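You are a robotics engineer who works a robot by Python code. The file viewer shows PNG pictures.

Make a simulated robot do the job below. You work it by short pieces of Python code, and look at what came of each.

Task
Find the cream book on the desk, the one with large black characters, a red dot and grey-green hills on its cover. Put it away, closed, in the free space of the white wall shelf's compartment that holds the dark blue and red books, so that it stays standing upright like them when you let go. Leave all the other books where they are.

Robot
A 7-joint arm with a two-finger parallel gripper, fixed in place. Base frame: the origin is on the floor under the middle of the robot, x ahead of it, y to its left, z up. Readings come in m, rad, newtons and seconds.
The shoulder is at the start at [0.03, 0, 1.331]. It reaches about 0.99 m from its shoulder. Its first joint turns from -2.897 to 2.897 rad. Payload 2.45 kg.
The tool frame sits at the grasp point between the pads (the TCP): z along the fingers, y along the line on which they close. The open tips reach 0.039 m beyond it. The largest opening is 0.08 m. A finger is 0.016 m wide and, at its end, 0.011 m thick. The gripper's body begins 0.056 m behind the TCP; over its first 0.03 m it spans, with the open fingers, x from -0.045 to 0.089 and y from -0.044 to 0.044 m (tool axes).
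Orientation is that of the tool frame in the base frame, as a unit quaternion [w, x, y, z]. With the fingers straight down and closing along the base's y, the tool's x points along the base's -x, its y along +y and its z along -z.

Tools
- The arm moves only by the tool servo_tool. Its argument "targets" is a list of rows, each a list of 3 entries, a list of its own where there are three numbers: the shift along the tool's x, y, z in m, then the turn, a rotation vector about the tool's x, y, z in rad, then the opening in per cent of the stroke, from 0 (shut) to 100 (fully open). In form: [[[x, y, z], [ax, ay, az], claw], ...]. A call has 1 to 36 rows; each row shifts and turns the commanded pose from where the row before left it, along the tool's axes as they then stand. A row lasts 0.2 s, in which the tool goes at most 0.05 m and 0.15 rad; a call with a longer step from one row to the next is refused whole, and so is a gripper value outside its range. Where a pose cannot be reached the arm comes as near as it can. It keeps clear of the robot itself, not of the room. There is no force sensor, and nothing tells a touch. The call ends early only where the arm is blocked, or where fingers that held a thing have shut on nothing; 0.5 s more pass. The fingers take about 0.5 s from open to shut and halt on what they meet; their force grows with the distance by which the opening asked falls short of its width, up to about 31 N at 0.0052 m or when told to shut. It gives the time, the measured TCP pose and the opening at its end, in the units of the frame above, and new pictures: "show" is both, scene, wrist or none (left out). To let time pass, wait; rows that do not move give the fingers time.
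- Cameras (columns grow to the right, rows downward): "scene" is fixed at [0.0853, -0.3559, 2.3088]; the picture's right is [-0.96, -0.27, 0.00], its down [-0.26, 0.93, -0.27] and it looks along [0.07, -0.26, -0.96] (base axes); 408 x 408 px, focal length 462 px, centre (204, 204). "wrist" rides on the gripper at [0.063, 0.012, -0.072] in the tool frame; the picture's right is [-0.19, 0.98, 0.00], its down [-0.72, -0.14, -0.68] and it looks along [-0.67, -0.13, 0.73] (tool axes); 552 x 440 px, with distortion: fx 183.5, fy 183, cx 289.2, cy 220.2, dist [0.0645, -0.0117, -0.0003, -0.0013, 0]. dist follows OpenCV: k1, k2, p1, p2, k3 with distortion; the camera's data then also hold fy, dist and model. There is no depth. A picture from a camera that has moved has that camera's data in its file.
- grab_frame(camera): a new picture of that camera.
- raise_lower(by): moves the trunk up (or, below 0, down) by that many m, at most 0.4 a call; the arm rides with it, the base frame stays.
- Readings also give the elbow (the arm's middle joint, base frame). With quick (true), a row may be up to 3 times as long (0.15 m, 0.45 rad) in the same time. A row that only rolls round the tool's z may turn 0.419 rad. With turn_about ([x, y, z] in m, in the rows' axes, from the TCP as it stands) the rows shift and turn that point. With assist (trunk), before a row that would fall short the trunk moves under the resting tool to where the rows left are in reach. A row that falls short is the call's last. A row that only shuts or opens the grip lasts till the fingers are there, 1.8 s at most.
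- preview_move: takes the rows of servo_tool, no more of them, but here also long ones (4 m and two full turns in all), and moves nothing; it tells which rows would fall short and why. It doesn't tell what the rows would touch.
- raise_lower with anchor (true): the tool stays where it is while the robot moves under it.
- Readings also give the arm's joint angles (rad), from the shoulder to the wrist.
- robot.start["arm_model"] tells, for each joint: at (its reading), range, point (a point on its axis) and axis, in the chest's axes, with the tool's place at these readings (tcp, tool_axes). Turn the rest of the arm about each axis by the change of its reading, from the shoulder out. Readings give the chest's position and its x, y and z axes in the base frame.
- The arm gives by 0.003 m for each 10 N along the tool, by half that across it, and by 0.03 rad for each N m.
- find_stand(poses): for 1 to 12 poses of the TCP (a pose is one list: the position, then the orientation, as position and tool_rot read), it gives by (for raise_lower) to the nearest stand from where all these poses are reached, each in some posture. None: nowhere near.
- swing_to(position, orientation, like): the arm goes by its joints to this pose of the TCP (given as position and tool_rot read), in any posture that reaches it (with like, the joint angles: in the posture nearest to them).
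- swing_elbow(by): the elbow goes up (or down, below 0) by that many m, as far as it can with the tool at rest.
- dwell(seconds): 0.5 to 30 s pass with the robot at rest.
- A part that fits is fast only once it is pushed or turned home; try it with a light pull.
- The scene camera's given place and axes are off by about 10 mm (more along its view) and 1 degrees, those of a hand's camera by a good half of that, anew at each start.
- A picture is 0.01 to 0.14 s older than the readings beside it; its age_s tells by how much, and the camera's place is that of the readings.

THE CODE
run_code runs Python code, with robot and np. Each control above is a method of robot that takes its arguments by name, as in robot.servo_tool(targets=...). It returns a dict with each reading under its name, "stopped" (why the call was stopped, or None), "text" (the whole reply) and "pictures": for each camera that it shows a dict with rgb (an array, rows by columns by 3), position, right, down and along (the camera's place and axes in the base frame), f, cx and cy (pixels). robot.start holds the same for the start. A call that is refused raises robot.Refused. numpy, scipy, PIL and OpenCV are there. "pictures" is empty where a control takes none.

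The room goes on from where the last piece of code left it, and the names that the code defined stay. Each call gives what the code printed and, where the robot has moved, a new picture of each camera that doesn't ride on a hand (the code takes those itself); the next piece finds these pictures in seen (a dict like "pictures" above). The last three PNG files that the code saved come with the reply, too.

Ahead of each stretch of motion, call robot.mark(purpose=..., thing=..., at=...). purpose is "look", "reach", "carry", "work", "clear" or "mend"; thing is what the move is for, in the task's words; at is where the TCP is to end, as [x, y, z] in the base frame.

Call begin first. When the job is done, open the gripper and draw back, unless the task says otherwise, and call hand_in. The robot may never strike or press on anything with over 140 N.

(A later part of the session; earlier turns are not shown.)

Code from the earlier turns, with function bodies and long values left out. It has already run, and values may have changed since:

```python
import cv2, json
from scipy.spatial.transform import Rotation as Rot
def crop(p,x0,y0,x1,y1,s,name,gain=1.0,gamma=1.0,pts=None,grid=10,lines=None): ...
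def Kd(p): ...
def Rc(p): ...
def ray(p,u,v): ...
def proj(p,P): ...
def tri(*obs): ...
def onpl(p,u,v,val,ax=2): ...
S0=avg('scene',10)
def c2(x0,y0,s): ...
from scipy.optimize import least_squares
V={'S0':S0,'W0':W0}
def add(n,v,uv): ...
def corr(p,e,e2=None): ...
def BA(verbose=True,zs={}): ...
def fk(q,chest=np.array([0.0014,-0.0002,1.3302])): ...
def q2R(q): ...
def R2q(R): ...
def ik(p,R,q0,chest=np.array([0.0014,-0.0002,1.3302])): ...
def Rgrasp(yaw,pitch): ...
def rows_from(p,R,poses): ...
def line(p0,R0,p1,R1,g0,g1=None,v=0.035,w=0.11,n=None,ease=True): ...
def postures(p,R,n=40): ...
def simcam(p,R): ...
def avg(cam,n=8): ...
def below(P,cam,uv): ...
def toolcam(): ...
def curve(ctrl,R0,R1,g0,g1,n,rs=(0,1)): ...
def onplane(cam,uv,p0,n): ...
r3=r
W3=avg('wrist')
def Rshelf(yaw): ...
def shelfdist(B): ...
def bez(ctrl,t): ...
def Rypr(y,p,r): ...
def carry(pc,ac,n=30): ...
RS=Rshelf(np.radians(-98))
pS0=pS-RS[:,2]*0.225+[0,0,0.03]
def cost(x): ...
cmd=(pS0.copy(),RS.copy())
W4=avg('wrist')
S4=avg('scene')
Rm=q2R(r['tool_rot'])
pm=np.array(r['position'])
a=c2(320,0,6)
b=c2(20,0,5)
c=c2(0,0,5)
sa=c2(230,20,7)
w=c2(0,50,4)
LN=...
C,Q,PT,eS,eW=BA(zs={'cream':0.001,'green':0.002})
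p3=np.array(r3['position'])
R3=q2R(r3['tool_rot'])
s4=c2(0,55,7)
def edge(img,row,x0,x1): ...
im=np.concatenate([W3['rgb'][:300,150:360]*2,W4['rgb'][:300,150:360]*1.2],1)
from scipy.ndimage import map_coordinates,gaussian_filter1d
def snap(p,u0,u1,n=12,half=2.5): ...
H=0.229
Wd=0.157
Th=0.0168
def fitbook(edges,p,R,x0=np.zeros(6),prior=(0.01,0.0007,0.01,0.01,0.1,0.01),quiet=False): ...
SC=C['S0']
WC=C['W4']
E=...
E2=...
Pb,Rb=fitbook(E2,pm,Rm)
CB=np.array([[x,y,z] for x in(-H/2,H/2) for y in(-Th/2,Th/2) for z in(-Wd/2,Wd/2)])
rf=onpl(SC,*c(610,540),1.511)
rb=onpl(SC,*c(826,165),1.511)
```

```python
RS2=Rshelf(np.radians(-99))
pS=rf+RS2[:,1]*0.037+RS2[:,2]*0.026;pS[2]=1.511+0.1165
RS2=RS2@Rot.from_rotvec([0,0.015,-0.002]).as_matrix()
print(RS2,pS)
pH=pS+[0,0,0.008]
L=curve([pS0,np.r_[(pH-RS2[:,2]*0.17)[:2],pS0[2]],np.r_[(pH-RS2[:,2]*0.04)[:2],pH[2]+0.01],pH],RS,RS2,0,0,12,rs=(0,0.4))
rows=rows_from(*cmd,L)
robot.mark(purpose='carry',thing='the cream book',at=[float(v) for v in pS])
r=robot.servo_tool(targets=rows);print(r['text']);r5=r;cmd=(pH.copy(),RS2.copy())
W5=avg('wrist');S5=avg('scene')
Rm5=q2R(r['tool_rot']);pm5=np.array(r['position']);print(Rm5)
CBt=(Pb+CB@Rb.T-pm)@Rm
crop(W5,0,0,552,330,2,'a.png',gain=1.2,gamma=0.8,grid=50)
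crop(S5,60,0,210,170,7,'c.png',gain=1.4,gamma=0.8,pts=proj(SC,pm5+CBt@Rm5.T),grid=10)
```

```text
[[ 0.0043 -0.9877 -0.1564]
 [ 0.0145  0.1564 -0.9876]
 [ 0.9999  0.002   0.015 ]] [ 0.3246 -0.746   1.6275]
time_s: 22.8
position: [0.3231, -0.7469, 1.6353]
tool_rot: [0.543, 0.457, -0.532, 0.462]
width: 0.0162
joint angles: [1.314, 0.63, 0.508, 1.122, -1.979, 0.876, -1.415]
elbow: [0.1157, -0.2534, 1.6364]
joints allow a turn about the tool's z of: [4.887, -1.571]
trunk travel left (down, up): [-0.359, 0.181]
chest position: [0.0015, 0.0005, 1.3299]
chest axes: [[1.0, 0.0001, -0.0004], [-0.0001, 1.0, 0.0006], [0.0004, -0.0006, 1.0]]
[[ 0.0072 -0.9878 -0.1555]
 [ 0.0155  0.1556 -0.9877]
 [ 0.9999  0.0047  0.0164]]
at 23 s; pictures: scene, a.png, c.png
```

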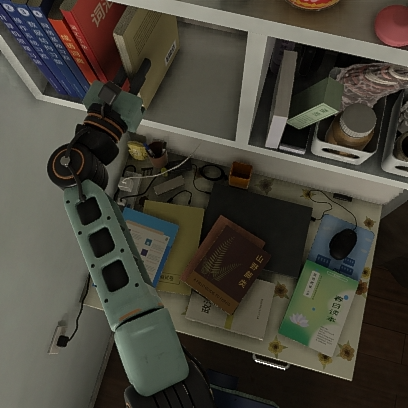

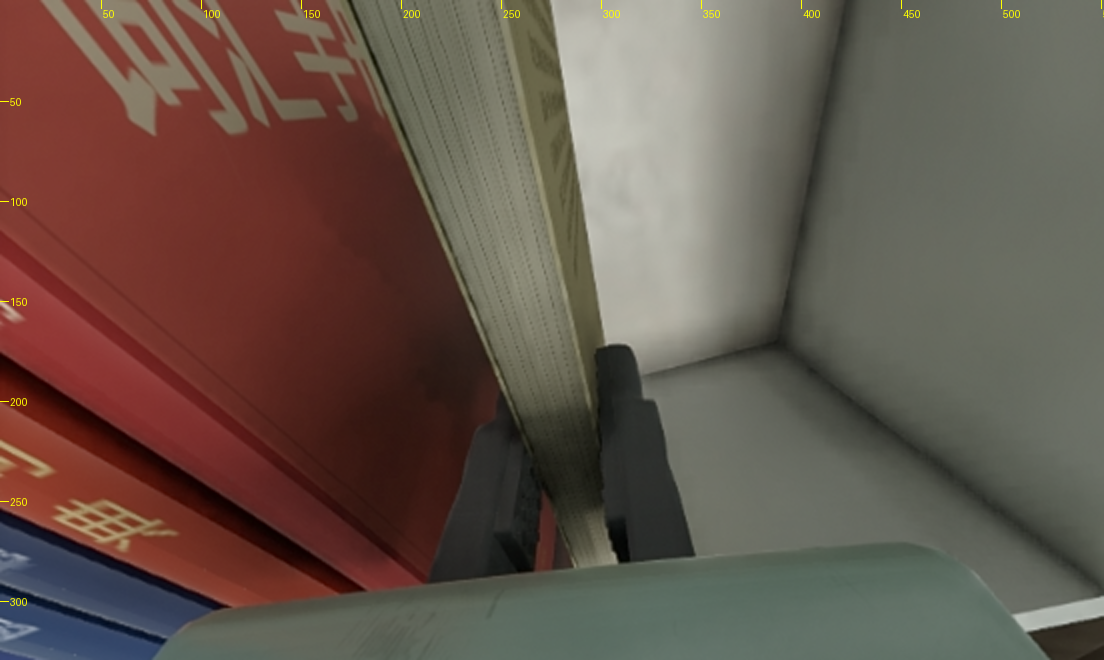

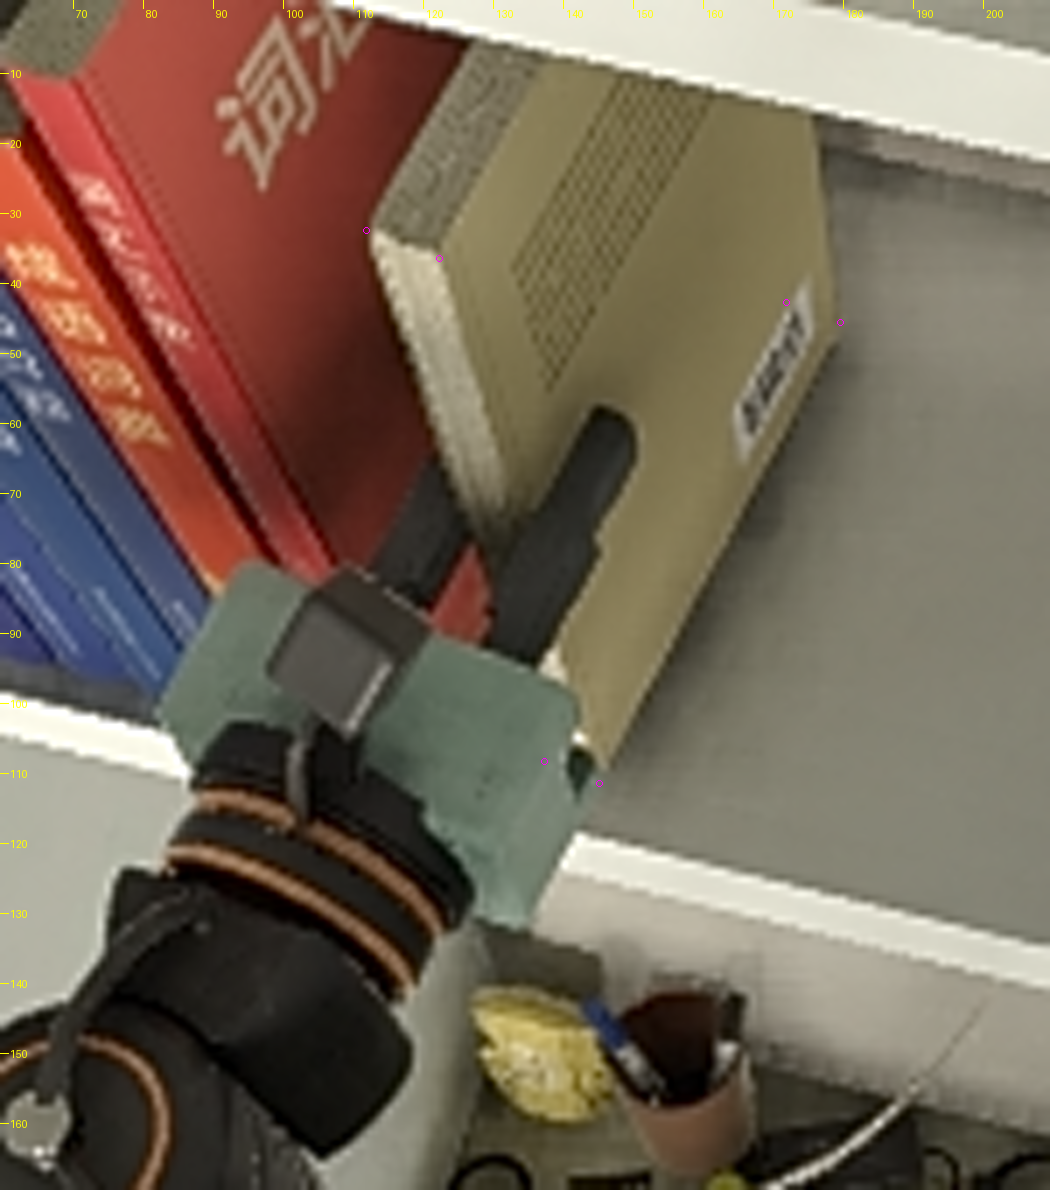

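```python
def wedge(W): return snap(W,(182,25),(237,158),n=6,half=4)[:,0].round(1),snap(W,(274,250),(285,277),4)[:,0].round(1)
print(wedge(W4),wedge(W5))
print('floor from W5',onpl(corr(W5,eW),*c2(0,0,2)(1060,605),Q['yf'],1))
pD=pH-[0,0,0.0105]
L=[(pH-[0,0,d],RS2,0) for d in (0.003,0.006,0.008,0.0095,0.0105)]
robot.mark(purpose='carry',thing='the cream book',at=[float(v) for v in pD])
r=robot.servo_tool(targets=rows_from(*cmd,L));print(r['text']);r6=r;cmd=(pD.copy(),RS2.copy())
W6=avg('wrist');S6=avg('scene');print(wedge(W6))
print(W5['position'],W6['position'],Rot.from_matrix(Rc(W6)@Rc(W5).T).as_rotvec())
def shift(A,B,x0,y0,x1,y1):
    g=lambda p:p['rgb'].mean(2).astype(np.float32)
    M=np.array([[1,0,x0],[0,1,y0]],np.float32)
    cc,M=cv2.findTransformECC(g(A)[y0:y1,x0:x1].copy(),g(B),M,cv2.MOTION_TRANSLATION,(3,200,1e-6),None,3);return (M[:,2]-[x0,y0]).round(2),round(cc,3)
for nm,box,y in [('barcode',(163,44,175,64),0.0085),('top corner',(109,27,127,42),0),('camera',(97,80,121,104),0.015)]:
    u=((box[0]+box[2])/2,(box[1]+box[3])/2);P=onplane(SC,u,pm5+Rm5[:,1]*y,Rm5[:,1])
    print(nm,shift(S5,S6,*box),'expected for 10.5mm',np.diff(proj(SC,np.array([P,P-[0,0,0.0105]])),axis=0))
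crop(S6,60,0,210,170,7,'c.png',gain=1.4,gamma=0.8,grid=10)
crop(W6,0,0,552,330,2,'a.png',gain=1.2,gamma=0.8,grid=50)
```

```text
(array([182.6, 195.6, 206.5, 217.4, 226.6, 237.5]), array([273.9, 277.6, 281.3, 284.7])) (array([183.4, 196.2, 205.2, 213.5, 224.6, 235.8]), array([274.5, 277.9, 283. , 286.5]))
floor from W5 [ 0.1512 -0.7144  1.5084]
time_s: 23.9
position: [0.3232, -0.747, 1.6277]
tool_rot: [0.543, 0.455, -0.533, 0.463]
width: 0.0162
joint angles: [1.312, 0.63, 0.499, 1.145, -1.998, 0.881, -1.379]
elbow: [0.1168, -0.2536, 1.6389]
joints allow a turn about the tool's z of: [4.887, -1.571]
trunk travel left (down, up): [-0.359, 0.181]
chest position: [0.0013, 0.0009, 1.33]
chest axes: [[1.0, 0.0001, -0.0002], [-0.0001, 1.0, 0.0003], [0.0002, -0.0003, 1.0]]
(array([183.4, 196.1, 205.2, 217.8, 224.6, 235.8]), array([274.5, 278.4, 283. , 286.4]))
[ 0.3216 -0.6745  1.6967] [ 0.3228 -0.6734  1.6893] [-0.0032 -0.0029 -0.0008]
barcode (array([-0.23,  2.71]), 0.933) expected for 10.5mm [[0.495  3.2228]]
top corner (array([0.81, 3.82]), 0.995) expected for 10.5mm [[1.4098 4.5193]]
camera (array([0.77, 3.05]), 0.97) expected for 10.5mm [[1.5151 3.5938]]
at 24 s; pictures: scene, c.png, a.png
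```

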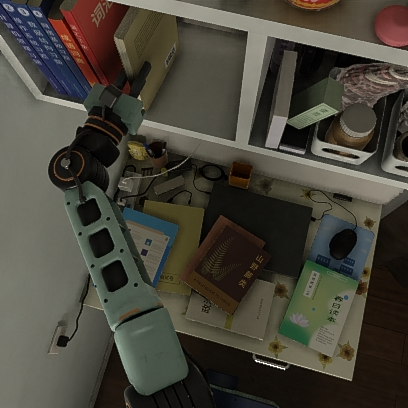

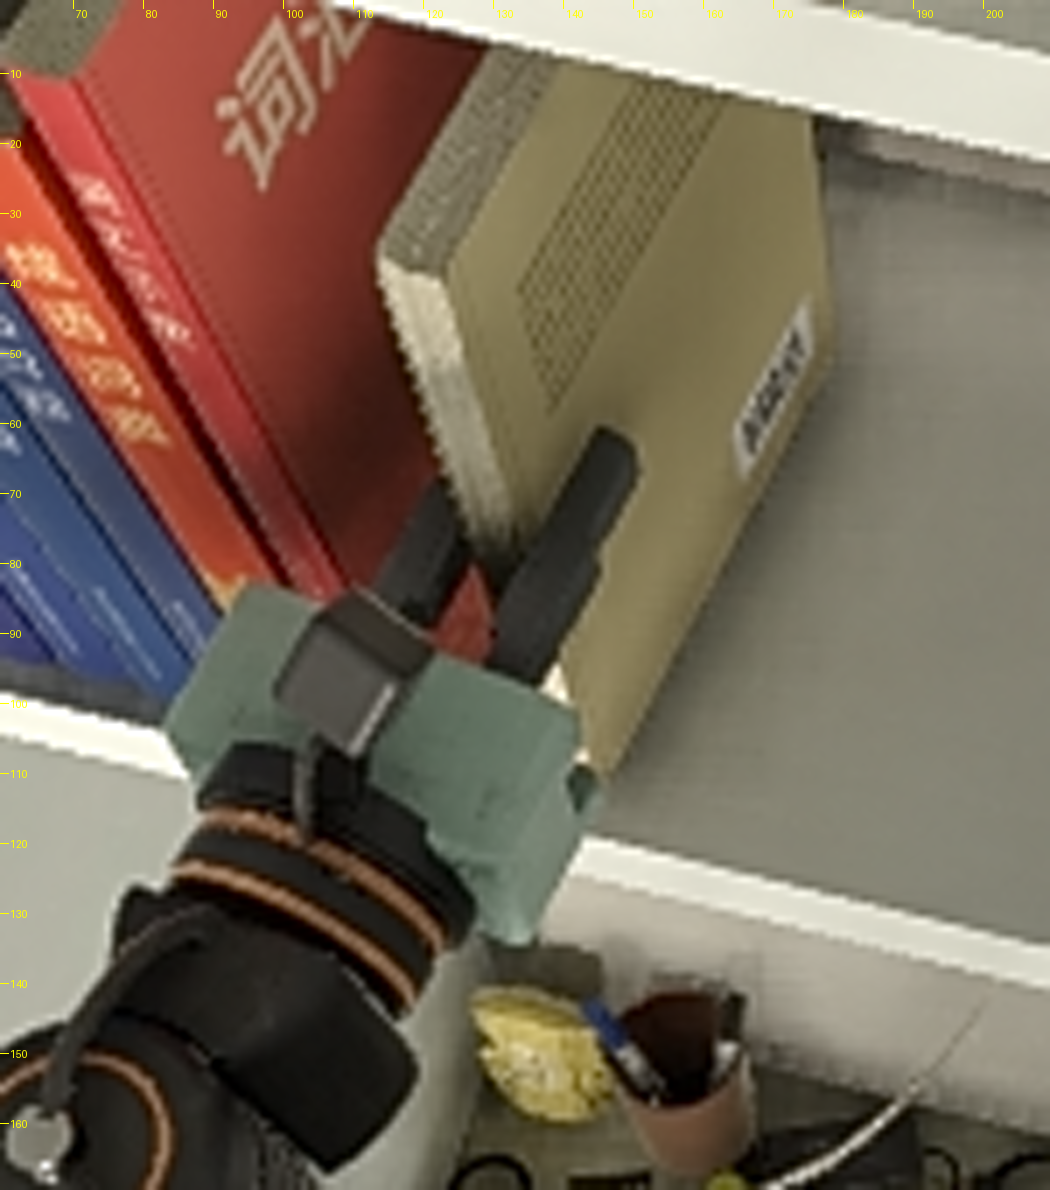

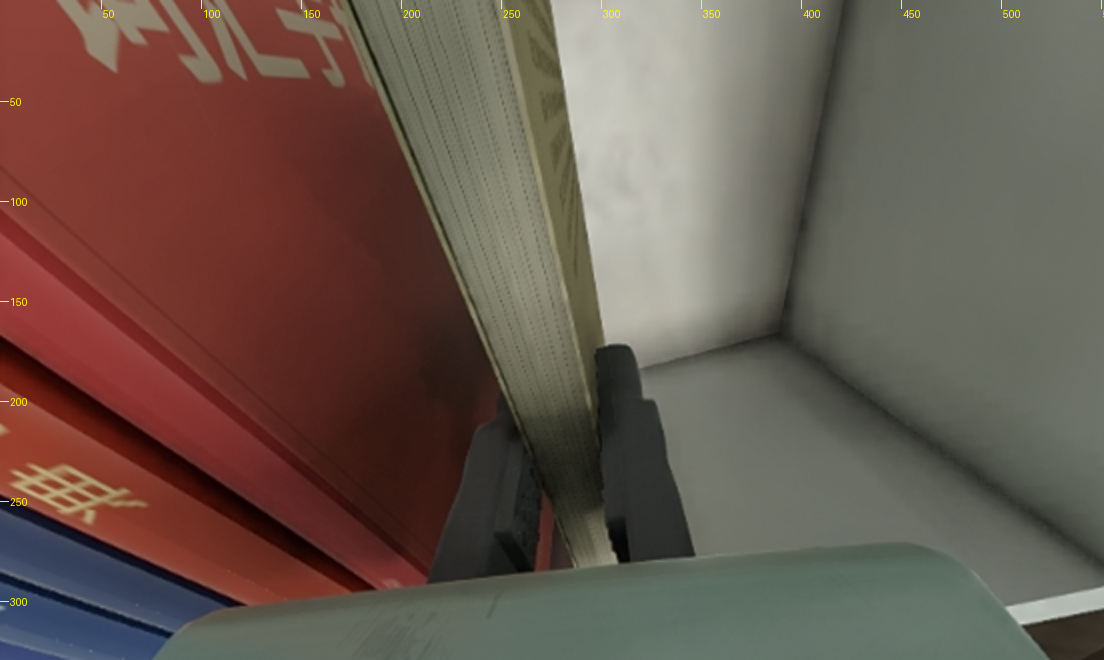

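```python
pR=pD-[0,0,0.001]
back=np.r_[RS2[:2,2],0];back/=np.linalg.norm(back)
pOut=pR-back*0.17
robot.mark(purpose='clear',thing='the cream book',at=[float(v) for v in pOut])
L=[(pR,RS2,g) for g in (10,19,24,30,38,46)]
r=robot.servo_tool(targets=rows_from(*cmd,L));print(r['text']);r7=r;cmd=(pR.copy(),RS2.copy())
W7=avg('wrist');S7=avg('scene')
for nm,box in [('barcode',(163,46,175,67)),('top corner',(110,30,128,46)),('camera',(98,83,122,107))]: print(nm,shift(S6,S7,*box))
crop(S7,60,0,210,170,7,'c.png',gain=1.4,gamma=0.8,grid=10)
crop(W7,0,0,552,330,2,'a.png',gain=1.2,gamma=0.8,grid=50)
```

```text
time_s: 26.1
position: [0.3231, -0.7455, 1.6234]
tool_rot: [0.541, 0.457, -0.533, 0.463]
width: 0.0362
joint angles: [1.311, 0.632, 0.497, 1.147, -1.997, 0.883, -1.374]
elbow: [0.1164, -0.2544, 1.6374]
joints allow a turn about the tool's z of: [4.887, -1.571]
trunk travel left (down, up): [-0.359, 0.181]
chest position: [0.0013, 0.001, 1.3299]
chest axes: [[1.0, 0.0001, -0.0003], [-0.0001, 1.0, 0.0002], [0.0003, -0.0002, 1.0]]
barcode (array([-0.04,  0.17]), 0.972)
top corner (array([ 0.22, -0.17]), 0.995)
camera (array([0.01, 1.09]), 0.831)
at 26 s; pictures: scene, c.png, a.png
```

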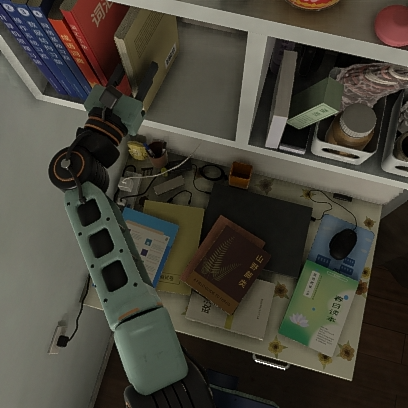

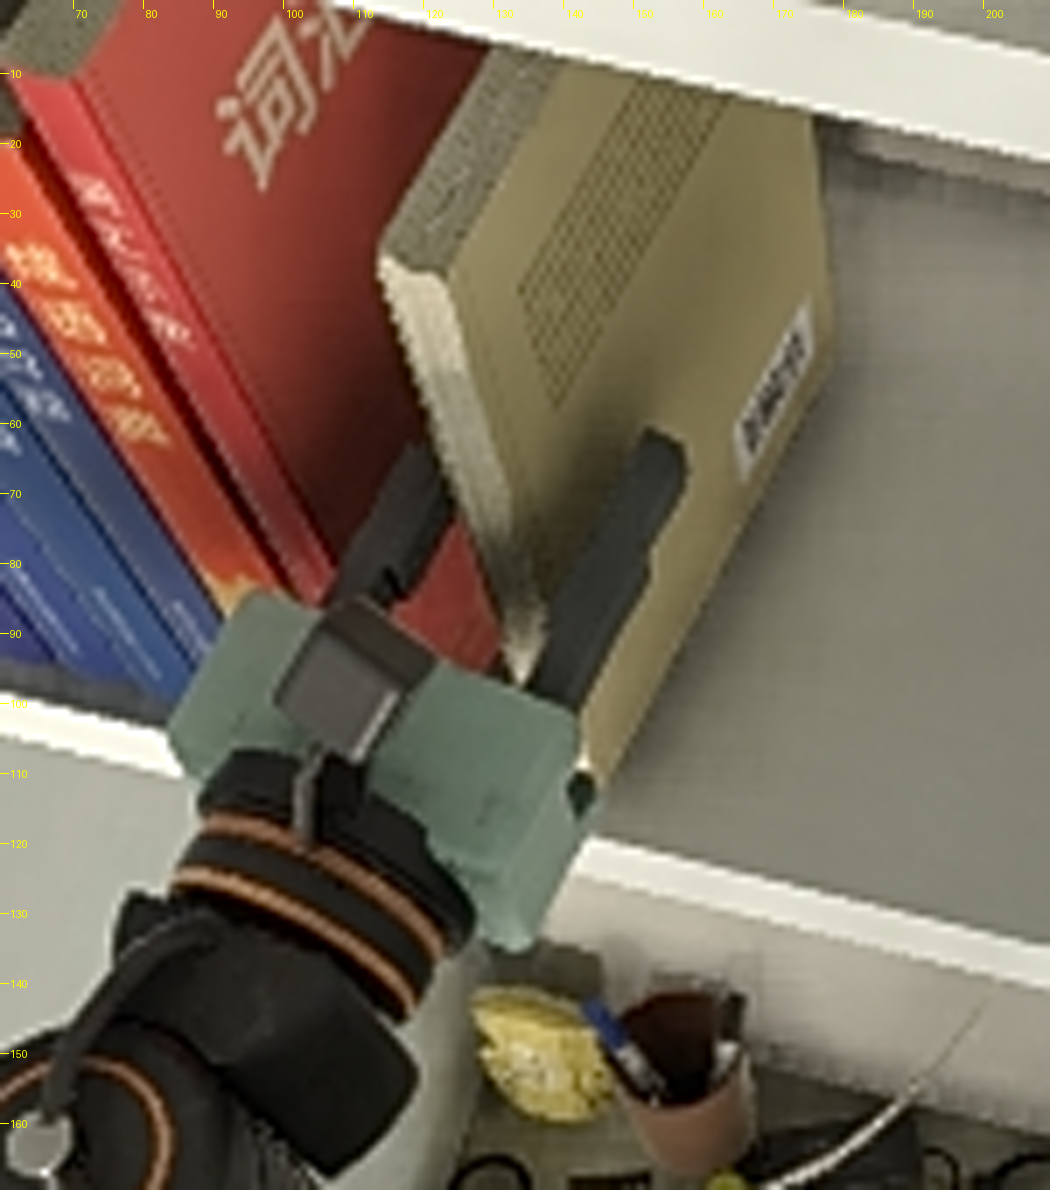

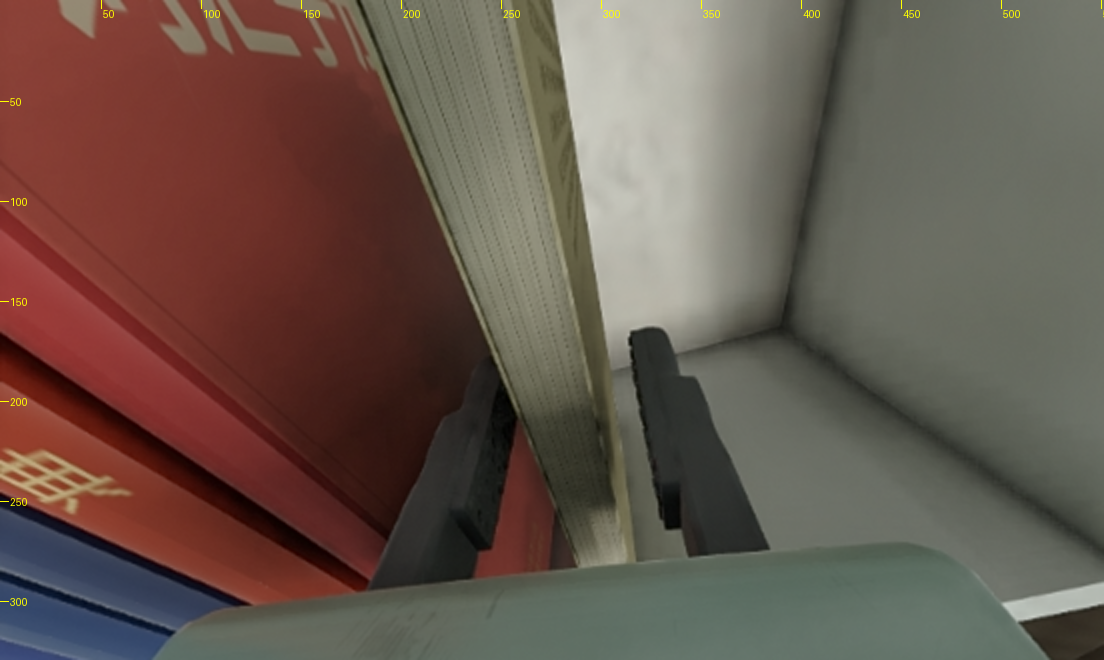

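```python
robot.mark(purpose='clear',thing='the cream book',at=[float(v) for v in pOut])
L=[(pR-back*d,RS2,g) for d,g in [(0.006,46),(0.018,46),(0.034,46),(0.053,46),(0.075,46),(0.10,46),(0.125,60),(0.148,80),(0.163,100),(0.17,100)]]
r=robot.servo_tool(targets=rows_from(*cmd,L));print(r['text']);cmd=(pOut.copy(),RS2.copy())
W8=avg('wrist');S8=avg('scene')
for nm,box in [('barcode',(163,46,175,67)),('top corner',(110,30,128,46))]: print(nm,shift(S7,S8,*box))
for nm,box in [('shelf books',(10,3,100,50)),('brown',(196,212,235,255)),('green',(295,265,350,345)),('grey',(240,325,268,345))]: print(nm,shift(S0,S8,*box))
crop(S8,0,0,408,408,3,'c.png',gain=1.4,gamma=0.8,grid=0)
crop(W8,0,0,552,330,2,'a.png',gain=1.2,gamma=0.8,grid=50)
```

```text
time_s: 28.5
position: [0.3521, -0.5789, 1.6226]
tool_rot: [0.542, 0.455, -0.533, 0.463]
width: 0.0799
joint angles: [1.267, 0.323, 0.569, 1.63, -1.946, 1.103, -1.192]
elbow: [0.0972, -0.1465, 1.7067]
joints allow a turn about the tool's z of: [4.887, -1.745]
trunk travel left (down, up): [-0.359, 0.181]
chest position: [0.0014, 0.0009, 1.33]
chest axes: [[1.0, 0.0001, -0.0003], [-0.0001, 1.0, 0.0002], [0.0003, -0.0002, 1.0]]
barcode (array([-0.11,  0.05]), 0.984)
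top corner (array([0.15, 0.2 ]), 0.994)
shelf books (array([-0.11, -0.12]), 0.932)
brown (array([0.02, 0.02]), 0.999)
green (array([-0.03, -0.01]), 0.999)
grey (array([0.17, 0.04]), 0.932)
at 29 s; pictures: scene, c.png, a.png
```

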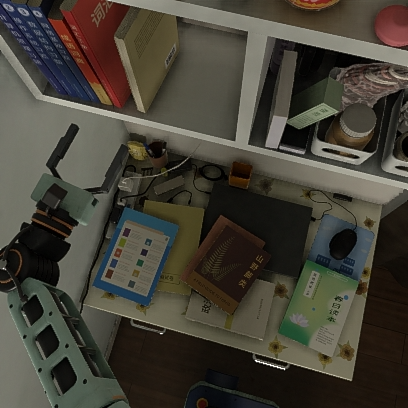

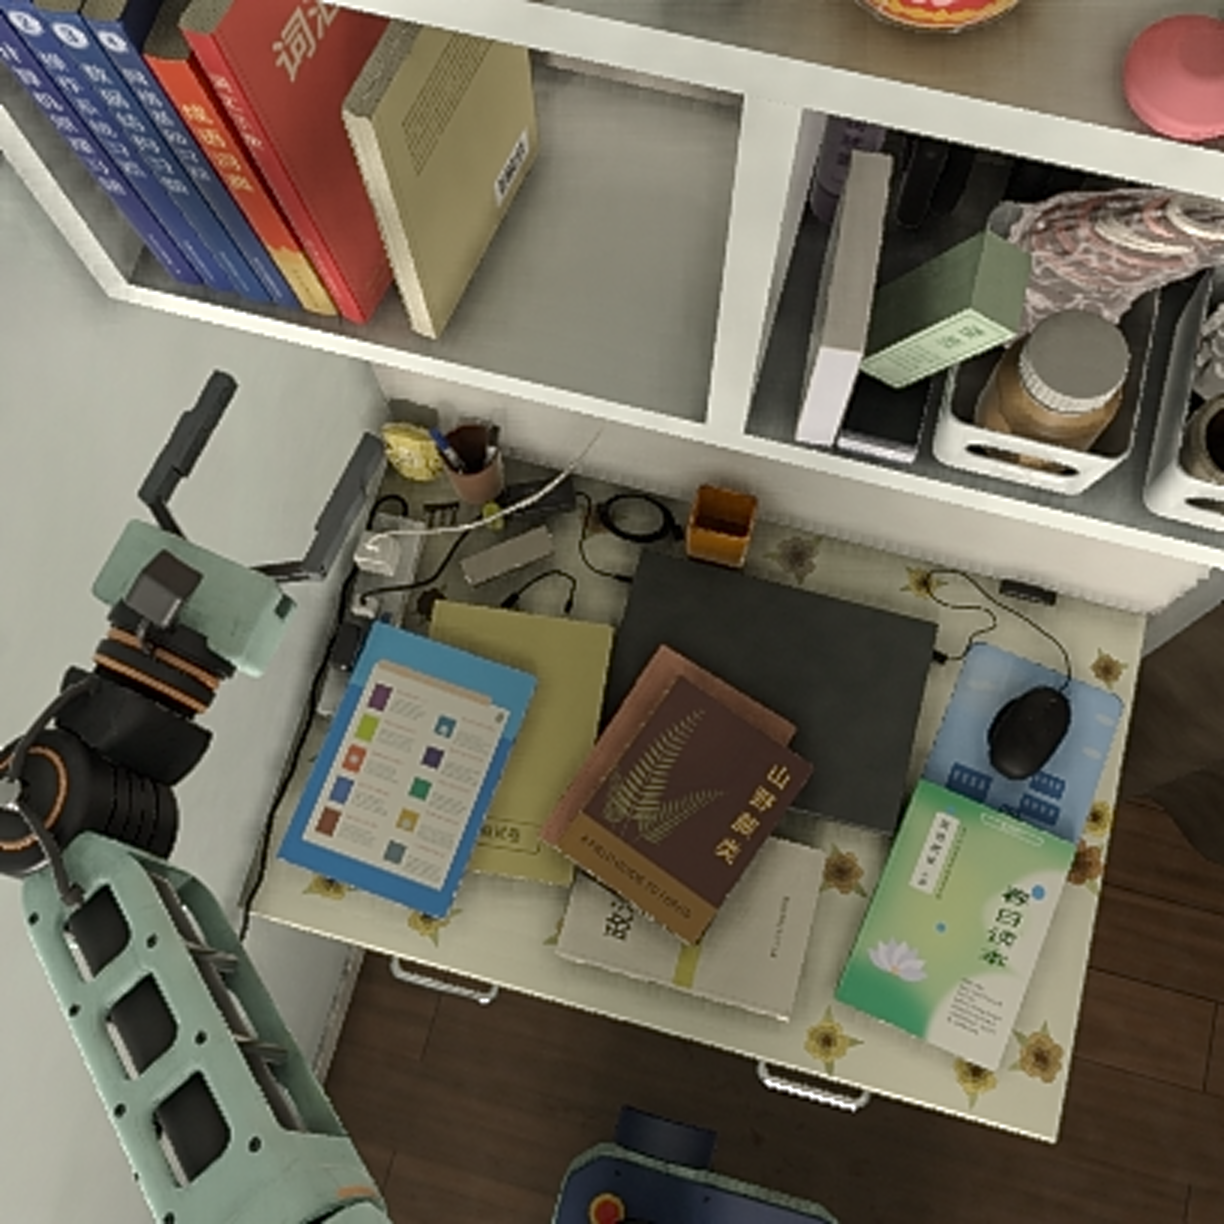

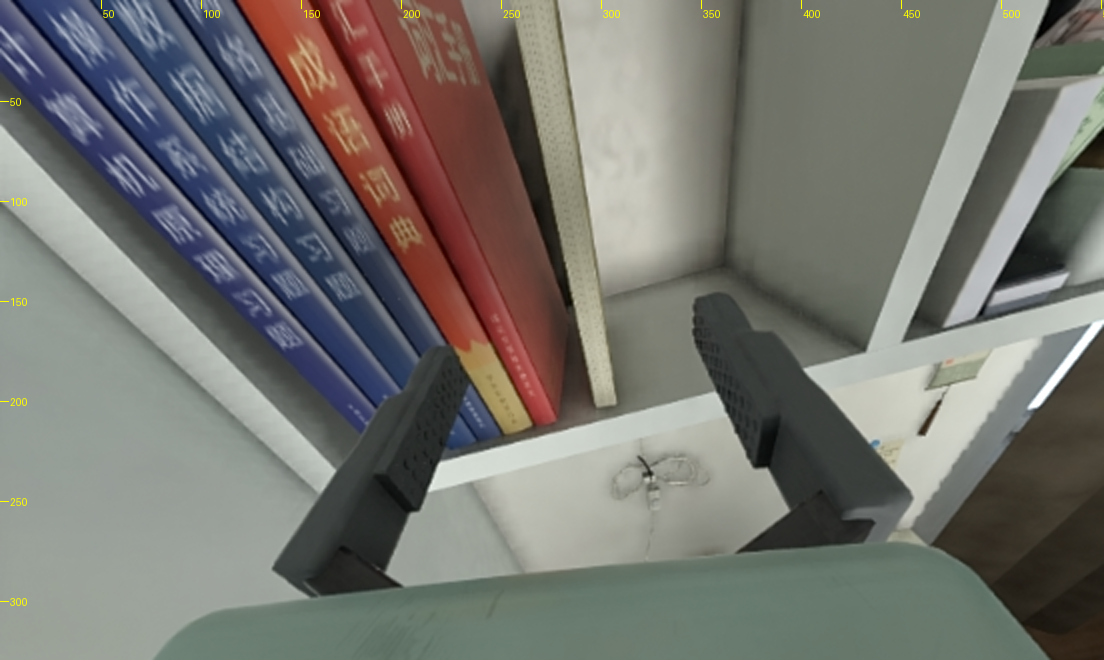

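Request:
hand_in()

```text
Handed in.
```

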